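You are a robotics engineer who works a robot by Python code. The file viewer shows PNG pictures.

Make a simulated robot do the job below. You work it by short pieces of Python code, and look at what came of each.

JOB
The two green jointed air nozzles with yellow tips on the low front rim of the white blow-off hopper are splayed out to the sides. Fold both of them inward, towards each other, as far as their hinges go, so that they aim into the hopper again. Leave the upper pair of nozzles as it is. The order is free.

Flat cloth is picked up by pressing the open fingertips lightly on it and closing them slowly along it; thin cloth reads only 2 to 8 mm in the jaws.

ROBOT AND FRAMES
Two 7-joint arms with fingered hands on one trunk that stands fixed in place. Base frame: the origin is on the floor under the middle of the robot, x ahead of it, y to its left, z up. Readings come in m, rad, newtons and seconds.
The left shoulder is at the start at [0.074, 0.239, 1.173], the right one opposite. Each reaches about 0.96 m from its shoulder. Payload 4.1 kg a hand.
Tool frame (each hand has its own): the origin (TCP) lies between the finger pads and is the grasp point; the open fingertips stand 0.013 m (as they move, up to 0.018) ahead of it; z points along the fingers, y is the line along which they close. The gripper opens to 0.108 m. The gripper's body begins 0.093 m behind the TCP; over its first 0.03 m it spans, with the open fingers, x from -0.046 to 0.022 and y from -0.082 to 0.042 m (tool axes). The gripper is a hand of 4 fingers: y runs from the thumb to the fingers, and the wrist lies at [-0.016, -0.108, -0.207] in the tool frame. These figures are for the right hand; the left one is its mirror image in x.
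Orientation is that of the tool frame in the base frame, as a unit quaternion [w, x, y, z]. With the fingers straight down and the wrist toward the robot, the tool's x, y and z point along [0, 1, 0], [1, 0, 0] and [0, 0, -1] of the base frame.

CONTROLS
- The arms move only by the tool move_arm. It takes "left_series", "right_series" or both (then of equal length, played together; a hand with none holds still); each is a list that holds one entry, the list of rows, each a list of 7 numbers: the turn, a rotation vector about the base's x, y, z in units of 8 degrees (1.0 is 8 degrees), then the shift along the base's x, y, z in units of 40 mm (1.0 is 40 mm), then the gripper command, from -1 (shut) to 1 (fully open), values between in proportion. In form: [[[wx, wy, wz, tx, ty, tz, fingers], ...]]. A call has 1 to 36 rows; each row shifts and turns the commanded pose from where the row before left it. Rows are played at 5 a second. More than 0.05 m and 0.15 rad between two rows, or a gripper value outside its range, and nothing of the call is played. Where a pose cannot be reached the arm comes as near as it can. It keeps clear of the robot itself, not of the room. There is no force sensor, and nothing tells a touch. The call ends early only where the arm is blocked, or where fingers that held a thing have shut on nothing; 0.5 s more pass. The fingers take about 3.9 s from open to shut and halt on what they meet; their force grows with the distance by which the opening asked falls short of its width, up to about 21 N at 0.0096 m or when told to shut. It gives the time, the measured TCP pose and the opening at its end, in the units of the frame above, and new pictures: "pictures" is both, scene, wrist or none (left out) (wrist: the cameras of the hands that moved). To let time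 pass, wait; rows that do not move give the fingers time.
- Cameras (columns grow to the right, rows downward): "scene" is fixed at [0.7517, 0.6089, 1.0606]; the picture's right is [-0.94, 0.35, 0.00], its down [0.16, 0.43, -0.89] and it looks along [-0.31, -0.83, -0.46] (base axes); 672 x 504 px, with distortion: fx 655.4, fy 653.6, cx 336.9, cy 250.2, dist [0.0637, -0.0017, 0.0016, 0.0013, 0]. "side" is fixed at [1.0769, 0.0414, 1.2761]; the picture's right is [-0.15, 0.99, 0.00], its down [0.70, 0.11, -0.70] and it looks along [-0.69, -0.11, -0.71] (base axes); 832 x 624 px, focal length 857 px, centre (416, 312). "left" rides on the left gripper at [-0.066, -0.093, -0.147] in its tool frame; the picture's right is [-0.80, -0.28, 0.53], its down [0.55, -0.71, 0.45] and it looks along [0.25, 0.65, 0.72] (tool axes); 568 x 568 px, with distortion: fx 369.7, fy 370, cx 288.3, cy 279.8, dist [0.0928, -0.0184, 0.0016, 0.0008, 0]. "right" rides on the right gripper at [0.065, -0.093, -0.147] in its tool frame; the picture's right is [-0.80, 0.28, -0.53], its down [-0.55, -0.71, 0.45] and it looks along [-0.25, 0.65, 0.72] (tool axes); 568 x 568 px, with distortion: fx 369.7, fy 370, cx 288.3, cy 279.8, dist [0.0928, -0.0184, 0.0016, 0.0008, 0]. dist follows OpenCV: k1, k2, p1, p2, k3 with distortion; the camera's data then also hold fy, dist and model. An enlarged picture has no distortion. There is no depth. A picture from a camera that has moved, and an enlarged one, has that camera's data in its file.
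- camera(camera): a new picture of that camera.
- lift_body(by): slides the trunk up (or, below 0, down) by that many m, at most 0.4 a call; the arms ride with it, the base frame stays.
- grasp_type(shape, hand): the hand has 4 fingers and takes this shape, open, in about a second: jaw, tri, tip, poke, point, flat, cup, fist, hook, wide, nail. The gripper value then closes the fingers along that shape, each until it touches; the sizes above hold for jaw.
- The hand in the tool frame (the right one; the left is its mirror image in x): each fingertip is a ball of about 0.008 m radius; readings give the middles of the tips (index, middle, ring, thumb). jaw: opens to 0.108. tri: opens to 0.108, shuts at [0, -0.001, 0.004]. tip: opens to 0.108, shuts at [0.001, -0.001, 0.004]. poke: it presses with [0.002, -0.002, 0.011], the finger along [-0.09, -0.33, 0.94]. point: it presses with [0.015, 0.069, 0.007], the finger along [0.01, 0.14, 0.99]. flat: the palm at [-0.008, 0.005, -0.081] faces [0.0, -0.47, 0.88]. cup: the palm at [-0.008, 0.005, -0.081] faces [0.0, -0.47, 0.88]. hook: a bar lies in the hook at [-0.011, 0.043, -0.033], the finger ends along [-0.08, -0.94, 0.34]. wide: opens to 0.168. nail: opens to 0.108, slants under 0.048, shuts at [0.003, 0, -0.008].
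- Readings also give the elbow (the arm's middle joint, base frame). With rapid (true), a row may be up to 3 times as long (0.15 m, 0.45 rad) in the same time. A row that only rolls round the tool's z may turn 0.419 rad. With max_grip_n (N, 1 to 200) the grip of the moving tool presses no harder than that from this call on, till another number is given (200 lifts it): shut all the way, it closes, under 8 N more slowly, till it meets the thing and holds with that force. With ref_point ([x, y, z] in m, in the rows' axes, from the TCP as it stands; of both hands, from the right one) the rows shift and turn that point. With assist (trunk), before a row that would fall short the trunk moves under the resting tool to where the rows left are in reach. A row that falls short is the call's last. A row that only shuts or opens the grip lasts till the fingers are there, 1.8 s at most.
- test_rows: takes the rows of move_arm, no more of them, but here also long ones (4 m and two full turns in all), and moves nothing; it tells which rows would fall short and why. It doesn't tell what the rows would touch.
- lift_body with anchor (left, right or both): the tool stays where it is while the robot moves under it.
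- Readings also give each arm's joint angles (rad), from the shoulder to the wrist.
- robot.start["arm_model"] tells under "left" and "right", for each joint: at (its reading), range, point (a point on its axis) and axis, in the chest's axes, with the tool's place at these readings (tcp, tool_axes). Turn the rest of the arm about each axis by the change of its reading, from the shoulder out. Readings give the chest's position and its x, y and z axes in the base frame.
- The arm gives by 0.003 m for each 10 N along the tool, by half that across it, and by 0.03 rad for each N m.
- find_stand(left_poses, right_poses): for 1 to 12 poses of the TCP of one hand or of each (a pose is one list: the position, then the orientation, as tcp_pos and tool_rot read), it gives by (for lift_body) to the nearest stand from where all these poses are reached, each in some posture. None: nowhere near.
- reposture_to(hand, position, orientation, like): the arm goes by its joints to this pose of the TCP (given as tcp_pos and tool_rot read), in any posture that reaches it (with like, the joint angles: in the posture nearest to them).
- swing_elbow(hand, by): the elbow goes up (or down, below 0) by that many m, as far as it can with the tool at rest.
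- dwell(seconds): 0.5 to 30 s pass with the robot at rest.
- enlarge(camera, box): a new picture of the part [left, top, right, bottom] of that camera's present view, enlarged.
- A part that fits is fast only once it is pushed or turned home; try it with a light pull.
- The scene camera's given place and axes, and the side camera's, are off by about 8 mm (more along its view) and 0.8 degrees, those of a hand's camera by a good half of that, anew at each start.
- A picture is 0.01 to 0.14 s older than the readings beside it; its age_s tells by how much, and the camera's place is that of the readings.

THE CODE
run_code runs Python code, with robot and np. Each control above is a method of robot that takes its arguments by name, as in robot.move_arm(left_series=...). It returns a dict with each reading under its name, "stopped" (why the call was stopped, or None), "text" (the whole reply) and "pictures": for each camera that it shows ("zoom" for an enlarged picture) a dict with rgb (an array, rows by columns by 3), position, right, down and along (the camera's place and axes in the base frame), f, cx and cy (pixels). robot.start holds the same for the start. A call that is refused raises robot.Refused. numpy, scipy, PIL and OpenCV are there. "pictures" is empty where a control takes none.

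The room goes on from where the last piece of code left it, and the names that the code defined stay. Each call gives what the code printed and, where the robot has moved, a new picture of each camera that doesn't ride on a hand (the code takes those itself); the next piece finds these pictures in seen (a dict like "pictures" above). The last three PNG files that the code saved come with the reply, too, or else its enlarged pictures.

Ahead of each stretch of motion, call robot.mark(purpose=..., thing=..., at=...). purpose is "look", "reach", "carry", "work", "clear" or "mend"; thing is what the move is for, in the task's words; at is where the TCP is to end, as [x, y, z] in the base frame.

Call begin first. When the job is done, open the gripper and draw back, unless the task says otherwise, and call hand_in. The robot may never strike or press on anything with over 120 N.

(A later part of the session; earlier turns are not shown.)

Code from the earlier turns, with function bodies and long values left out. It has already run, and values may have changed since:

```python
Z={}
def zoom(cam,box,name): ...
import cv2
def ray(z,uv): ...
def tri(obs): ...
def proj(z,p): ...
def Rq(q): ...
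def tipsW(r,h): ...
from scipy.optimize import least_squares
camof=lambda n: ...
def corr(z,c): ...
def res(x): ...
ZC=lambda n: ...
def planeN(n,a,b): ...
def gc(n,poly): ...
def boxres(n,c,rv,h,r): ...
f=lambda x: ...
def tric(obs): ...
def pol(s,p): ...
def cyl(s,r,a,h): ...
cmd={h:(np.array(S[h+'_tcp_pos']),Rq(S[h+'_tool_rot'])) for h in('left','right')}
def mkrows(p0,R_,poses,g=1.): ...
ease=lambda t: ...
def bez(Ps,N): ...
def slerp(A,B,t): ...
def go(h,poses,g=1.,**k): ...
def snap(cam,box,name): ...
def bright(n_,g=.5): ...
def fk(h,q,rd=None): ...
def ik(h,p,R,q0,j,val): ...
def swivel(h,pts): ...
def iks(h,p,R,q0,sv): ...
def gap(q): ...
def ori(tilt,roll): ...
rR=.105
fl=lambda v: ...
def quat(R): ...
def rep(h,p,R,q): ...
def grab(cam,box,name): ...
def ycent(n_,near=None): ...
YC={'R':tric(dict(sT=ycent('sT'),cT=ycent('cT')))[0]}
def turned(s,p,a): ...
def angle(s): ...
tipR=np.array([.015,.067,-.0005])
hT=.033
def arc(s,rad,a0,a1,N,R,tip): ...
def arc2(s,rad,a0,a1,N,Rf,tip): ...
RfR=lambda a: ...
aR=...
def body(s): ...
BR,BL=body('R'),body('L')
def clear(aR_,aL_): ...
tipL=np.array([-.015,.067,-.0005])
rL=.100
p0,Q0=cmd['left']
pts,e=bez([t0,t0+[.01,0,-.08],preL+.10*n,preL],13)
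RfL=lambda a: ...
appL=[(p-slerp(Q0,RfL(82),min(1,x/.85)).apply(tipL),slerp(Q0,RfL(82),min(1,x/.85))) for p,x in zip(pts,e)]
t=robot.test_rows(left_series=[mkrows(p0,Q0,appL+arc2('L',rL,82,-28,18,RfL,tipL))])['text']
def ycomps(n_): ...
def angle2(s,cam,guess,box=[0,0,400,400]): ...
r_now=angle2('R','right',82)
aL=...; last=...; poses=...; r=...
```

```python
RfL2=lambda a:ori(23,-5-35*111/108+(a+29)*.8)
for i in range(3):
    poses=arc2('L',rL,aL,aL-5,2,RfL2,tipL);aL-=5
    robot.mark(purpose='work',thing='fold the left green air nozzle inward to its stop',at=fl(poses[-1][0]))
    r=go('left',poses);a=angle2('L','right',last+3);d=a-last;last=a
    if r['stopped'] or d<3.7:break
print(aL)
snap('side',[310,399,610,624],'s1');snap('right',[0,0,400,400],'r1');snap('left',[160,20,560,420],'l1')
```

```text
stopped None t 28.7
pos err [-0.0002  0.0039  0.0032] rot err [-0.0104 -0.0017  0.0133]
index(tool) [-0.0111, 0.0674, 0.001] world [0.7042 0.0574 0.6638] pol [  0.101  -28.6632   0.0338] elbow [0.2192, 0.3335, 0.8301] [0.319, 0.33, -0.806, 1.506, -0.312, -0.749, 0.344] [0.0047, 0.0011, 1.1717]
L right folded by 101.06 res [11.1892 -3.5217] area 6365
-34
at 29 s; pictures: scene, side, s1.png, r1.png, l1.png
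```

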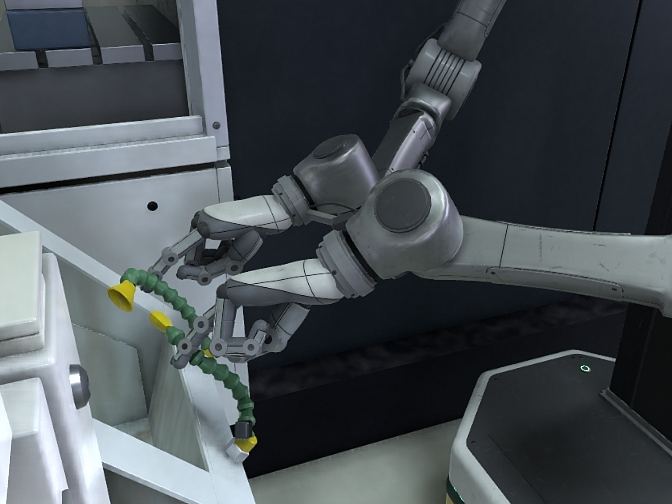

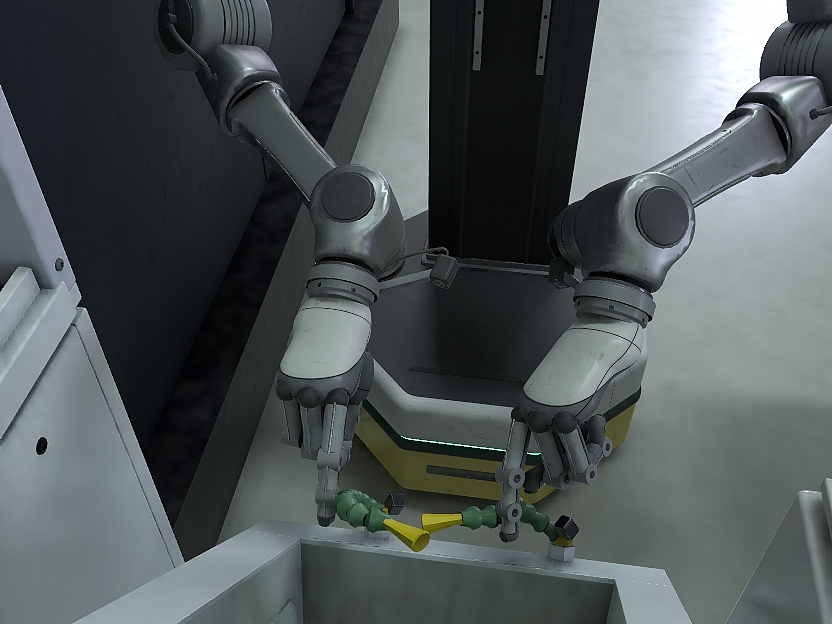

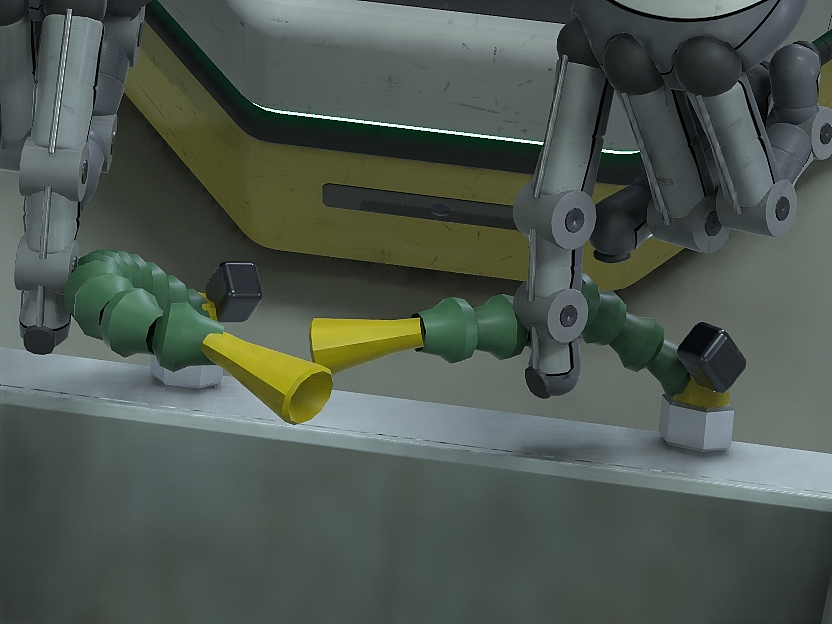

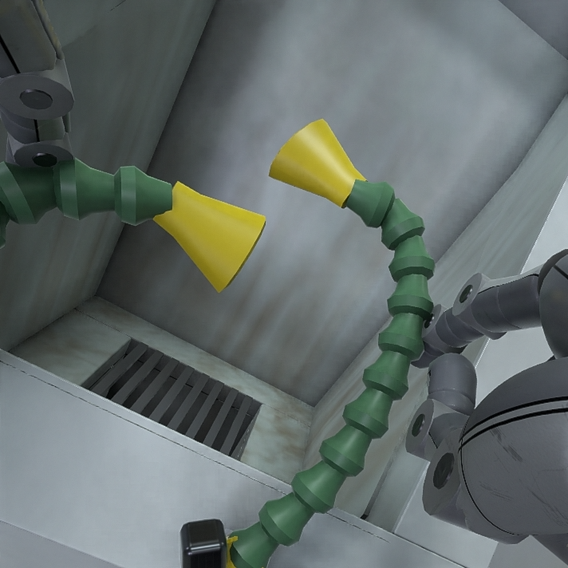

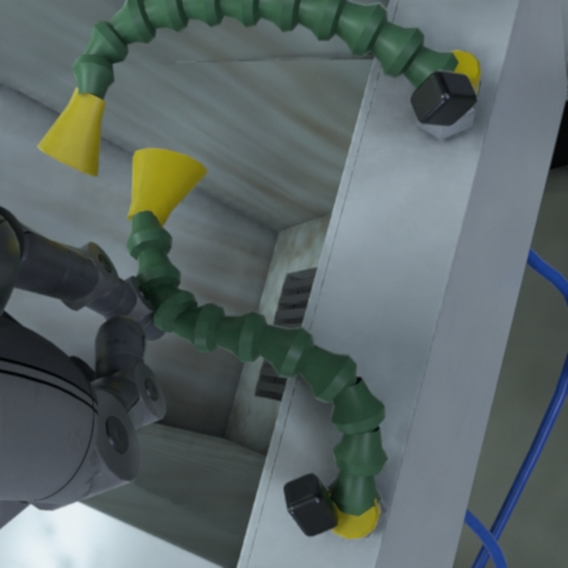

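```python
s0=cyl('L',rL,aL,hT);end=np.array([.60,.19,.775]);Ra=cmd['left'][1];Rb_=ori(20,-30)
pts,e=bez([s0,cyl('L',rL+.012,-8,hT+.005),cyl('L',rL+.01,10,.10),end],9)
poses=[(p-slerp(Ra,Rb_,x).apply(tipL),slerp(Ra,Rb_,x)) for p,x in zip(pts,e)]
BLn=turned('L',BL[0],101);print([round(float((np.linalg.norm(BLn-p,axis=1)-BL[1]).min()),3) for p in pts])
robot.mark(purpose='clear',thing='left green air nozzle',at=fl(poses[-1][0]))
r=go('left',poses)
angle2('L','right',101);angle2('R','right',82)
snap('side',[310,399,610,624],'s1');snap('left',[0,0,568,568],'l1')
```

```text
[0.008, 0.02, 0.043, 0.073, 0.105, 0.137, 0.164, 0.182, 0.189]
stopped None t 31.0
pos err [-0.0017  0.0007 -0.0001] rot err [-0.0026 -0.0026 -0.0054]
index(tool) [-0.0159, 0.0679, 0.0001] world [0.5987 0.1894 0.7745] pol [ 0.1245 42.1655  0.1867] elbow [0.1142, 0.4476, 0.855] [0.047, 0.632, -0.632, 2.154, -0.145, -1.03, 0.403] [0.0039, 0.0011, 1.1725]
L right folded by 101.07 res [11.3179 -3.5632] area 6360
R right folded by 82.55 res [ 2.7651 -7.1671] area 4336
at 31 s; pictures: scene, side, s1.png, l1.png
```

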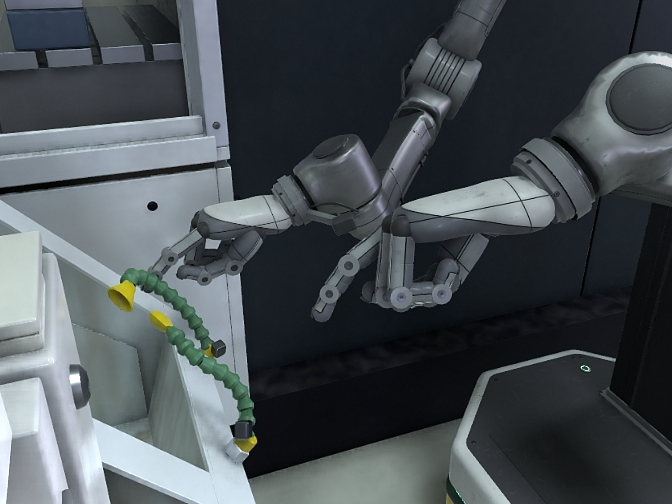

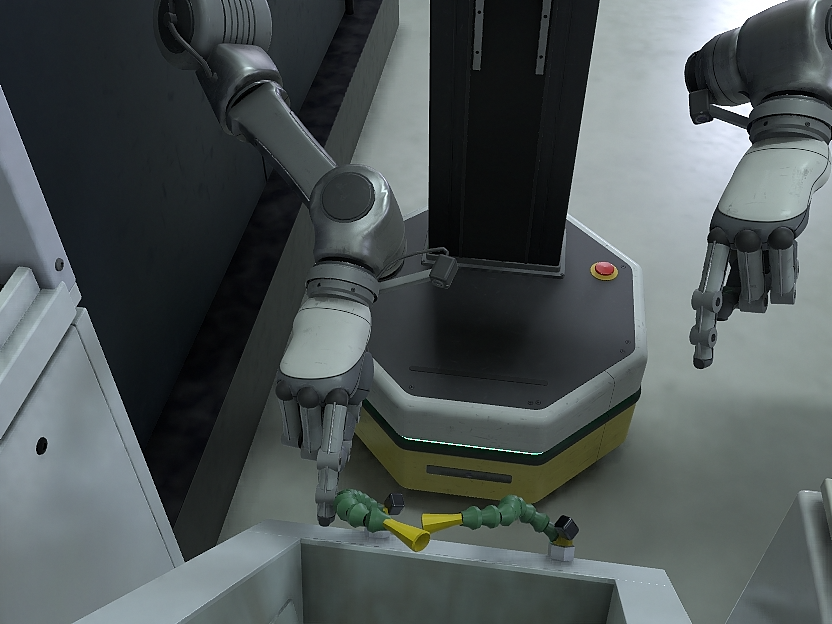

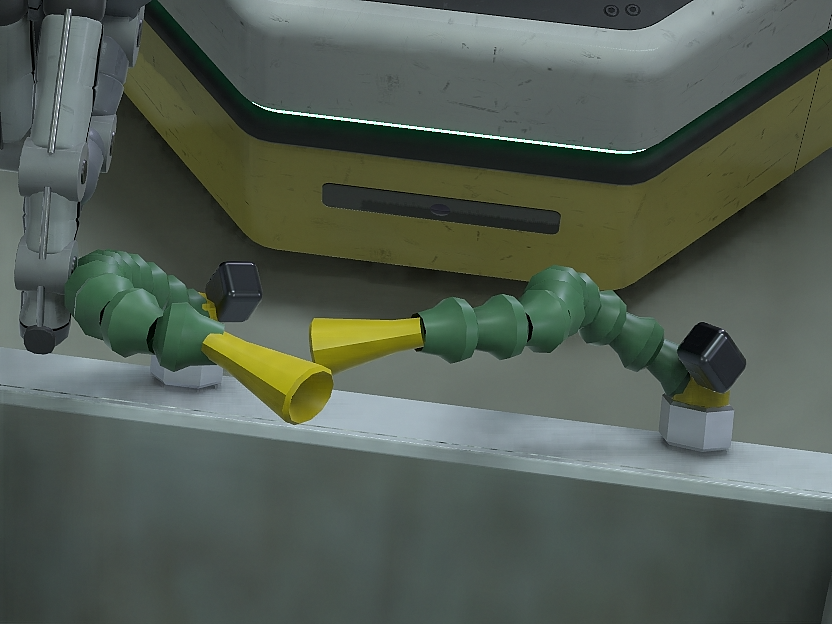

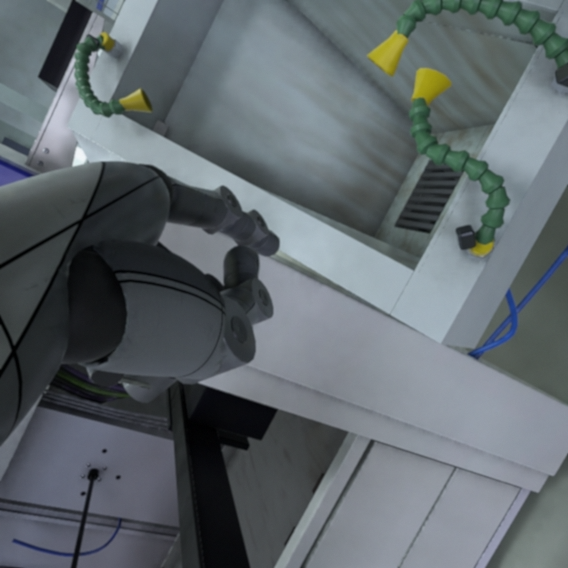

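```python
LB=[300,0,568,268]
angle2('R','left',82,LB);angle2('L','left',101,LB)
poses=arc2('R',rR,aR,6.5,7,RfR,tipR);aR=6.5
robot.mark(purpose='work',thing='fold the right green air nozzle inward to its stop',at=fl(poses[-1][0]))
r=go('right',poses)
angle2('R','left',100,LB);angle2('L','left',101,LB);angle2('R','right',100)
snap('side',[310,399,610,624],'s1');snap('right',[80,70,430,420],'r1');snap('left',LB,'l1')
```

```text
R left folded by 79.38 res [-0.7581 -0.2007] area 4252
L left folded by 101.49 res [2.7843 6.5549] area 4125
stopped None t 32.9
pos err [ 0.0004 -0.0018  0.0005] rot err [ 0.0018 -0.0011 -0.0054]
index(tool) [0.0129, 0.0678, -0.0005] world [ 0.7194 -0.0518  0.6771] pol [0.1066 4.1929 0.0328] elbow [0.2384, -0.3366, 0.8349] [0.389, 0.351, -0.986, 1.375, -0.648, -0.812, 1.328] [0.0037, -0.0006, 1.1715]
R left folded by 99.12 res [-3.5953  0.3856] area 4327
L left folded by 101.27 res [2.0768 4.7962] area 4114
R right folded by 101.43 res [ 2.4085 -6.7489] area 4693
at 33 s; pictures: scene, side, s1.png, r1.png, l1.png
```

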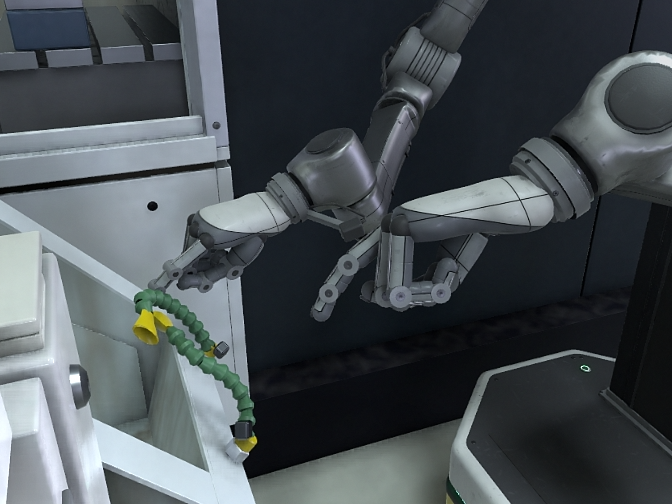

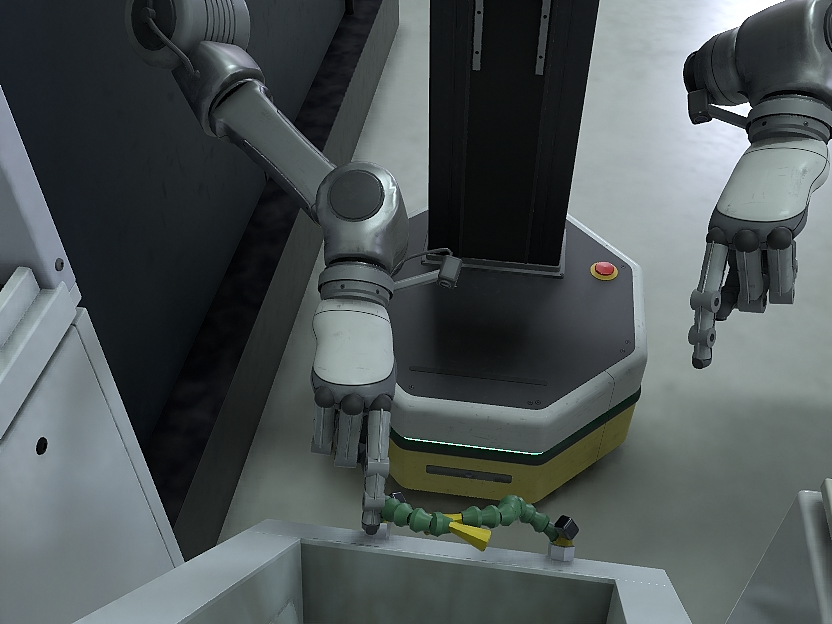

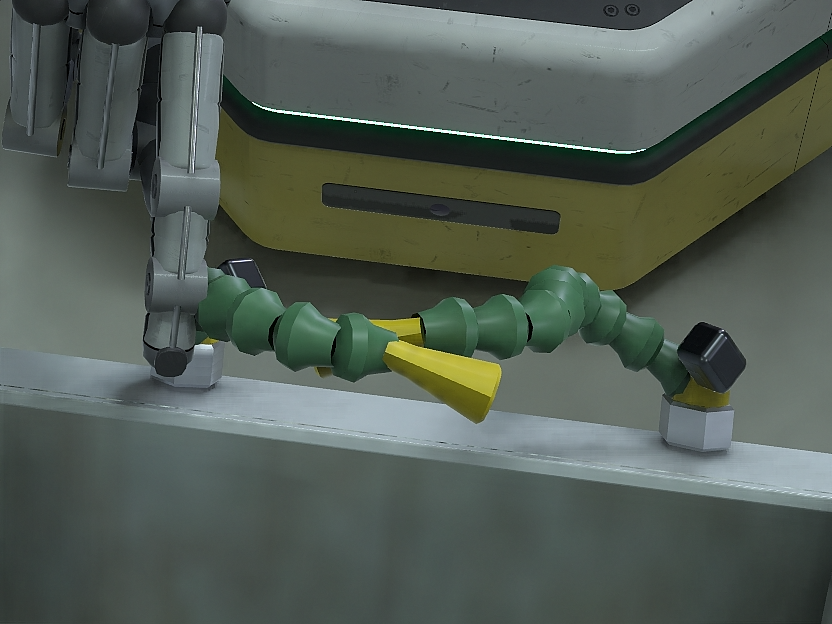

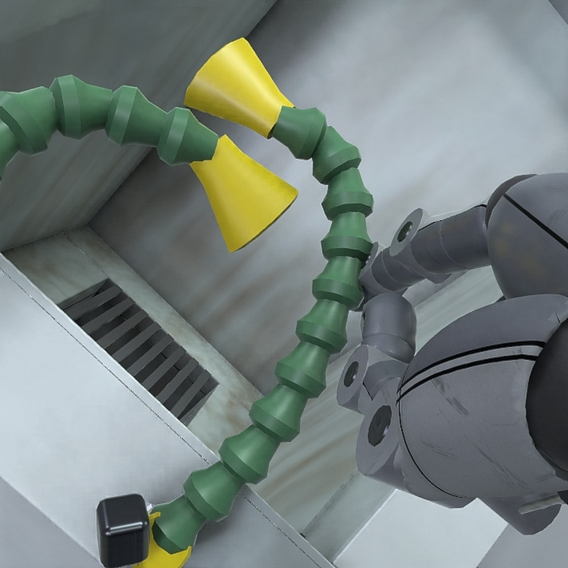

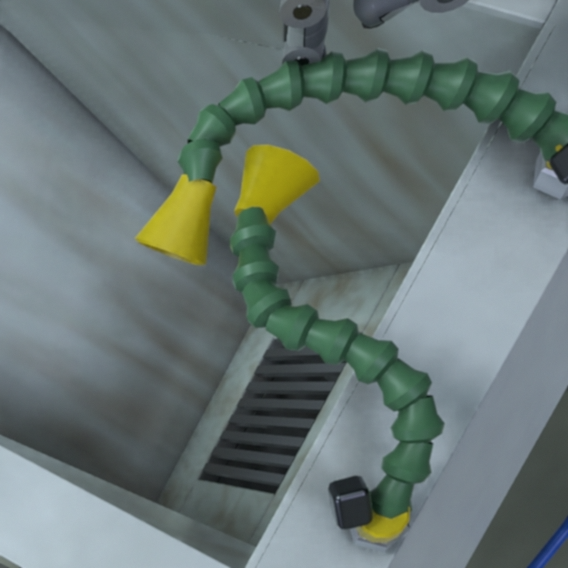

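```python
s0=cyl('R',rR,aR,hT);end=np.array([.625,-.07,.735]);Ra=cmd['right'][1];Rb_=ori(30,-20)
pts,e=bez([s0,cyl('R',rR+.008,-12,hT+.005),cyl('R',rR+.005,-12,.09),end],8)
poses=[(p-slerp(Ra,Rb_,x**1.5).apply(tipR),slerp(Ra,Rb_,x**1.5)) for p,x in zip(pts,e)]
BRn=np.r_[turned('R',BR[0],101),BLn];rad=np.r_[BR[1],BL[1]]
for nm,o in (('index',tipR),('thumb',[.0105,.034,-.0295]),('thumb knuckle',[.017,.008,-.028])):print(nm,[round(float((np.linalg.norm(BRn-(p+R.apply(o)),axis=1)-rad).min()),3) for p,R in poses])
print('swivels',np.degrees(swivel('right',fk('right',r['right_joint angles'])[2])),np.degrees(swivel('left',fk('left',r['left_joint angles'])[2])))
G=[]
for p,R in poses[1::2]:
    q=np.array(r['right_joint angles']);g=[]
    for sv in(30,45,60,75):q,_=iks('right',p,R,q,np.radians(sv));g.append(round(float(gap(q)),3))
    G.append(g)
print(G,np.abs(np.array(mkrows(*cmd['right'],poses))).max(0))
```

```text
index [0.008, 0.017, 0.029, 0.045, 0.062, 0.079, 0.09, 0.095]
thumb [0.026, 0.038, 0.057, 0.078, 0.098, 0.115, 0.127, 0.132]
thumb knuckle [0.034, 0.044, 0.062, 0.083, 0.104, 0.123, 0.136, 0.14]
swivels 41.366849680523146 43.91240526869328
[[0.107, 0.076, 0.062, 0.052], [0.093, 0.06, 0.046, 0.035], [0.092, 0.065, 0.058, 0.043], [0.096, 0.074, 0.065, 0.054]] [0.5945 0.0802 0.6024 0.5232 0.2645 0.2867 1.    ]
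at 33 s; pictures: none, as the robot has not moved
```

```python
before=Z['s1']['rgb'].copy()
robot.mark(purpose='clear',thing='right green air nozzle',at=fl(poses[-1][0]))
r=go('right',poses)
angle2('R','left',100,LB);angle2('L','left',101,LB)
snap('side',[310,399,610,624],'s1');snap('right',[0,0,568,568],'r1');snap('left',[0,0,568,568],'l1')
Z['sB']=dict(Z['s1'],rgb=before)
for k in('sB','s1'):print([(c.round(1),a) for c,a in ycomps(k) if c[1]>300])
print(r['left_gripper_width'],r['right_gripper_width'])
```

```text
stopped None t 34.9
pos err [-0.0014  0.001   0.0011] rot err [-0.0029  0.0028  0.0022]
index(tool) [0.0157, 0.068, -0.0003] world [ 0.6248 -0.0684  0.7364] pol [ 0.0818 -6.1781  0.1416] elbow [0.1316, -0.297, 0.7959] [0.106, 0.213, -0.871, 1.674, -0.88, -1.094, 1.6] [0.0026, 0.0018, 1.1725]
R left folded by 98.73 res [-4.6316  0.4612] area 4343
L left folded by 101.54 res [2.7459 6.4146] area 4122
[(array([441.4, 369.6]), np.int32(5937)), (array([701.6, 396.3]), np.int32(847))]
[(array([441.4, 369.6]), np.int32(5940)), (array([701.6, 396.2]), np.int32(850))]
0.1038 0.0
at 35 s; pictures: scene, side, s1.png, r1.png, l1.png
```

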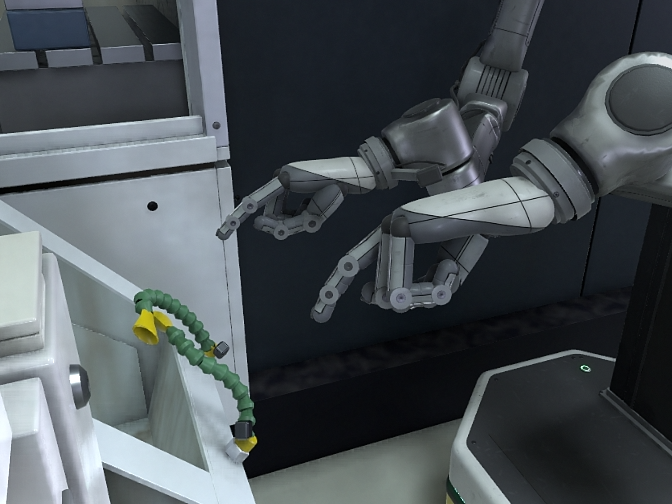

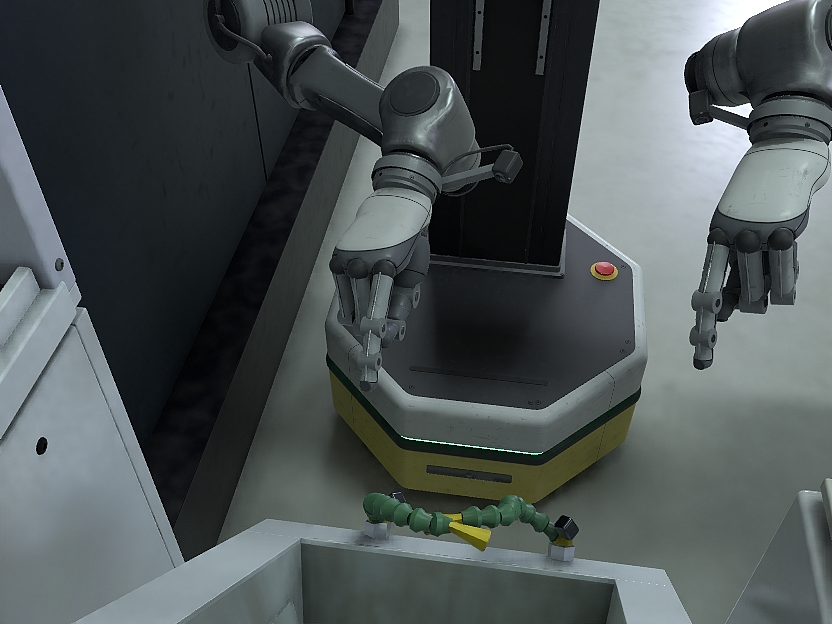

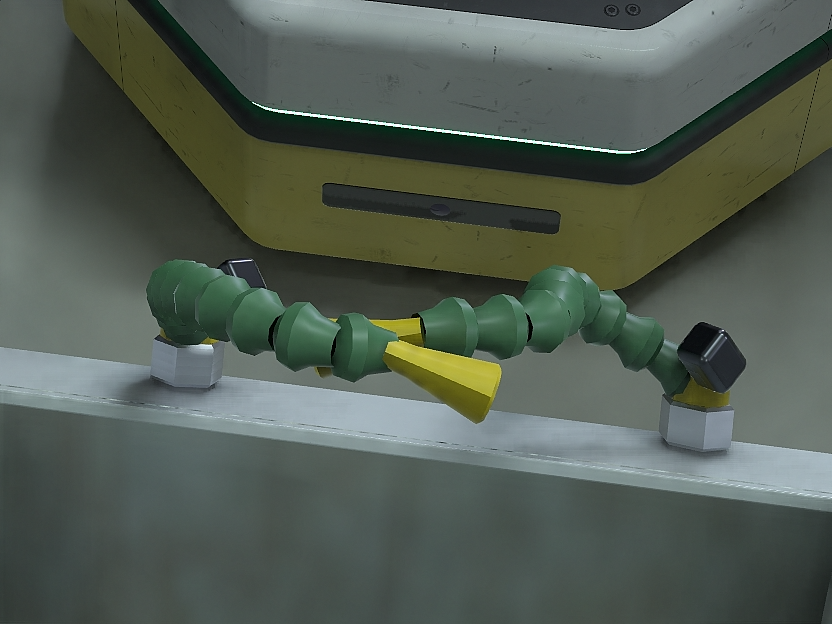

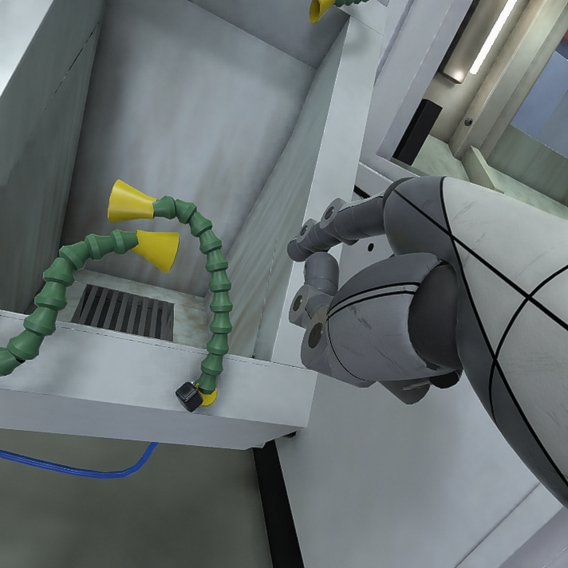

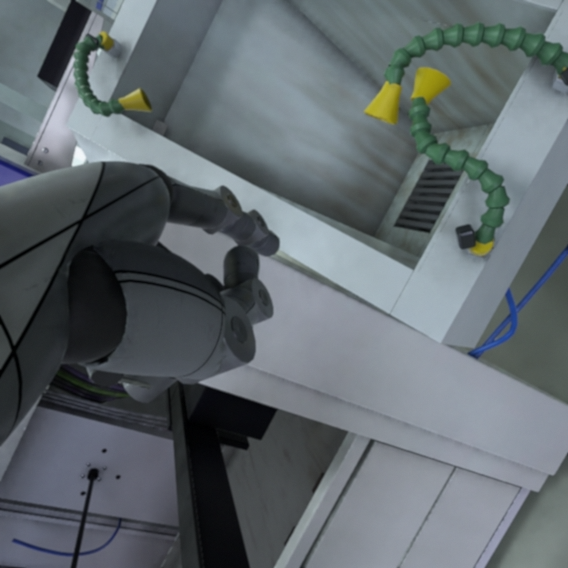

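```python
robot.mark(purpose='clear',thing='right green air nozzle',at=fl(cmd['right'][0]))
r=robot.grasp_type(shape='jaw',hand='right')
robot.mark(purpose='clear',thing='left green air nozzle',at=fl(cmd['left'][0]))
r=robot.grasp_type(shape='jaw',hand='left')
print(r['stopped'],r['left_gripper_width'],r['right_gripper_width'],r['right_elbow'])
snap('side',[310,399,610,624],'s1');print([(c.round(1),a) for c,a in ycomps('s1') if c[1]>300])
```

```text
None 0.1006 0.1046 [0.1316, -0.297, 0.7959]
[(array([441.4, 369.6]), np.int32(5938)), (array([701.6, 396.2]), np.int32(849))]
at 37 s; pictures: scene, side, s1.png
```

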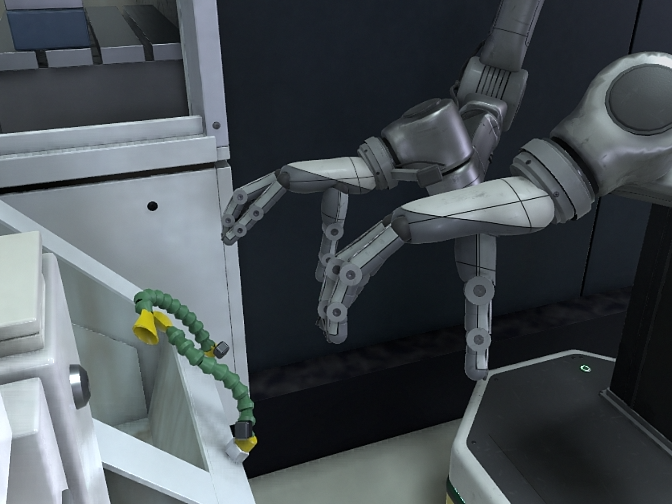

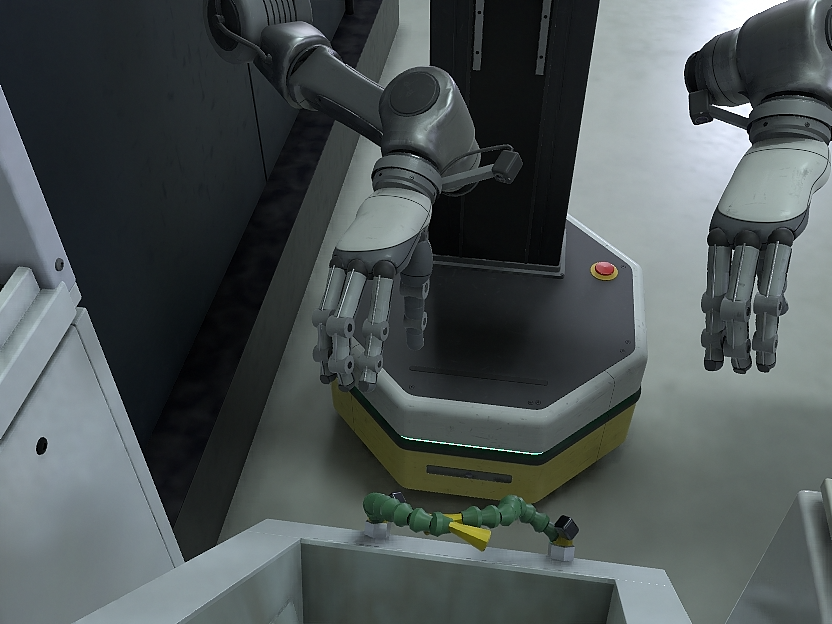

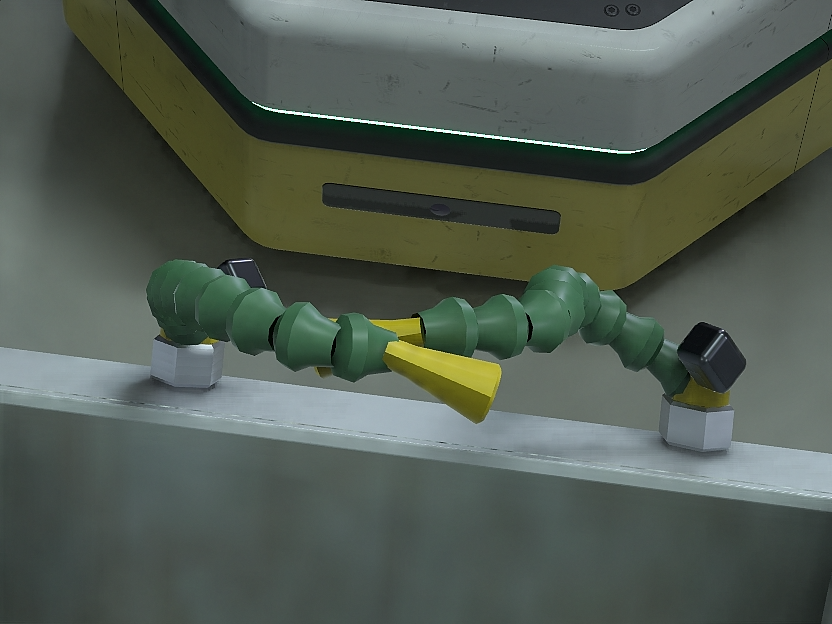

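Request:
hand_in()

```text
Handed in.
```

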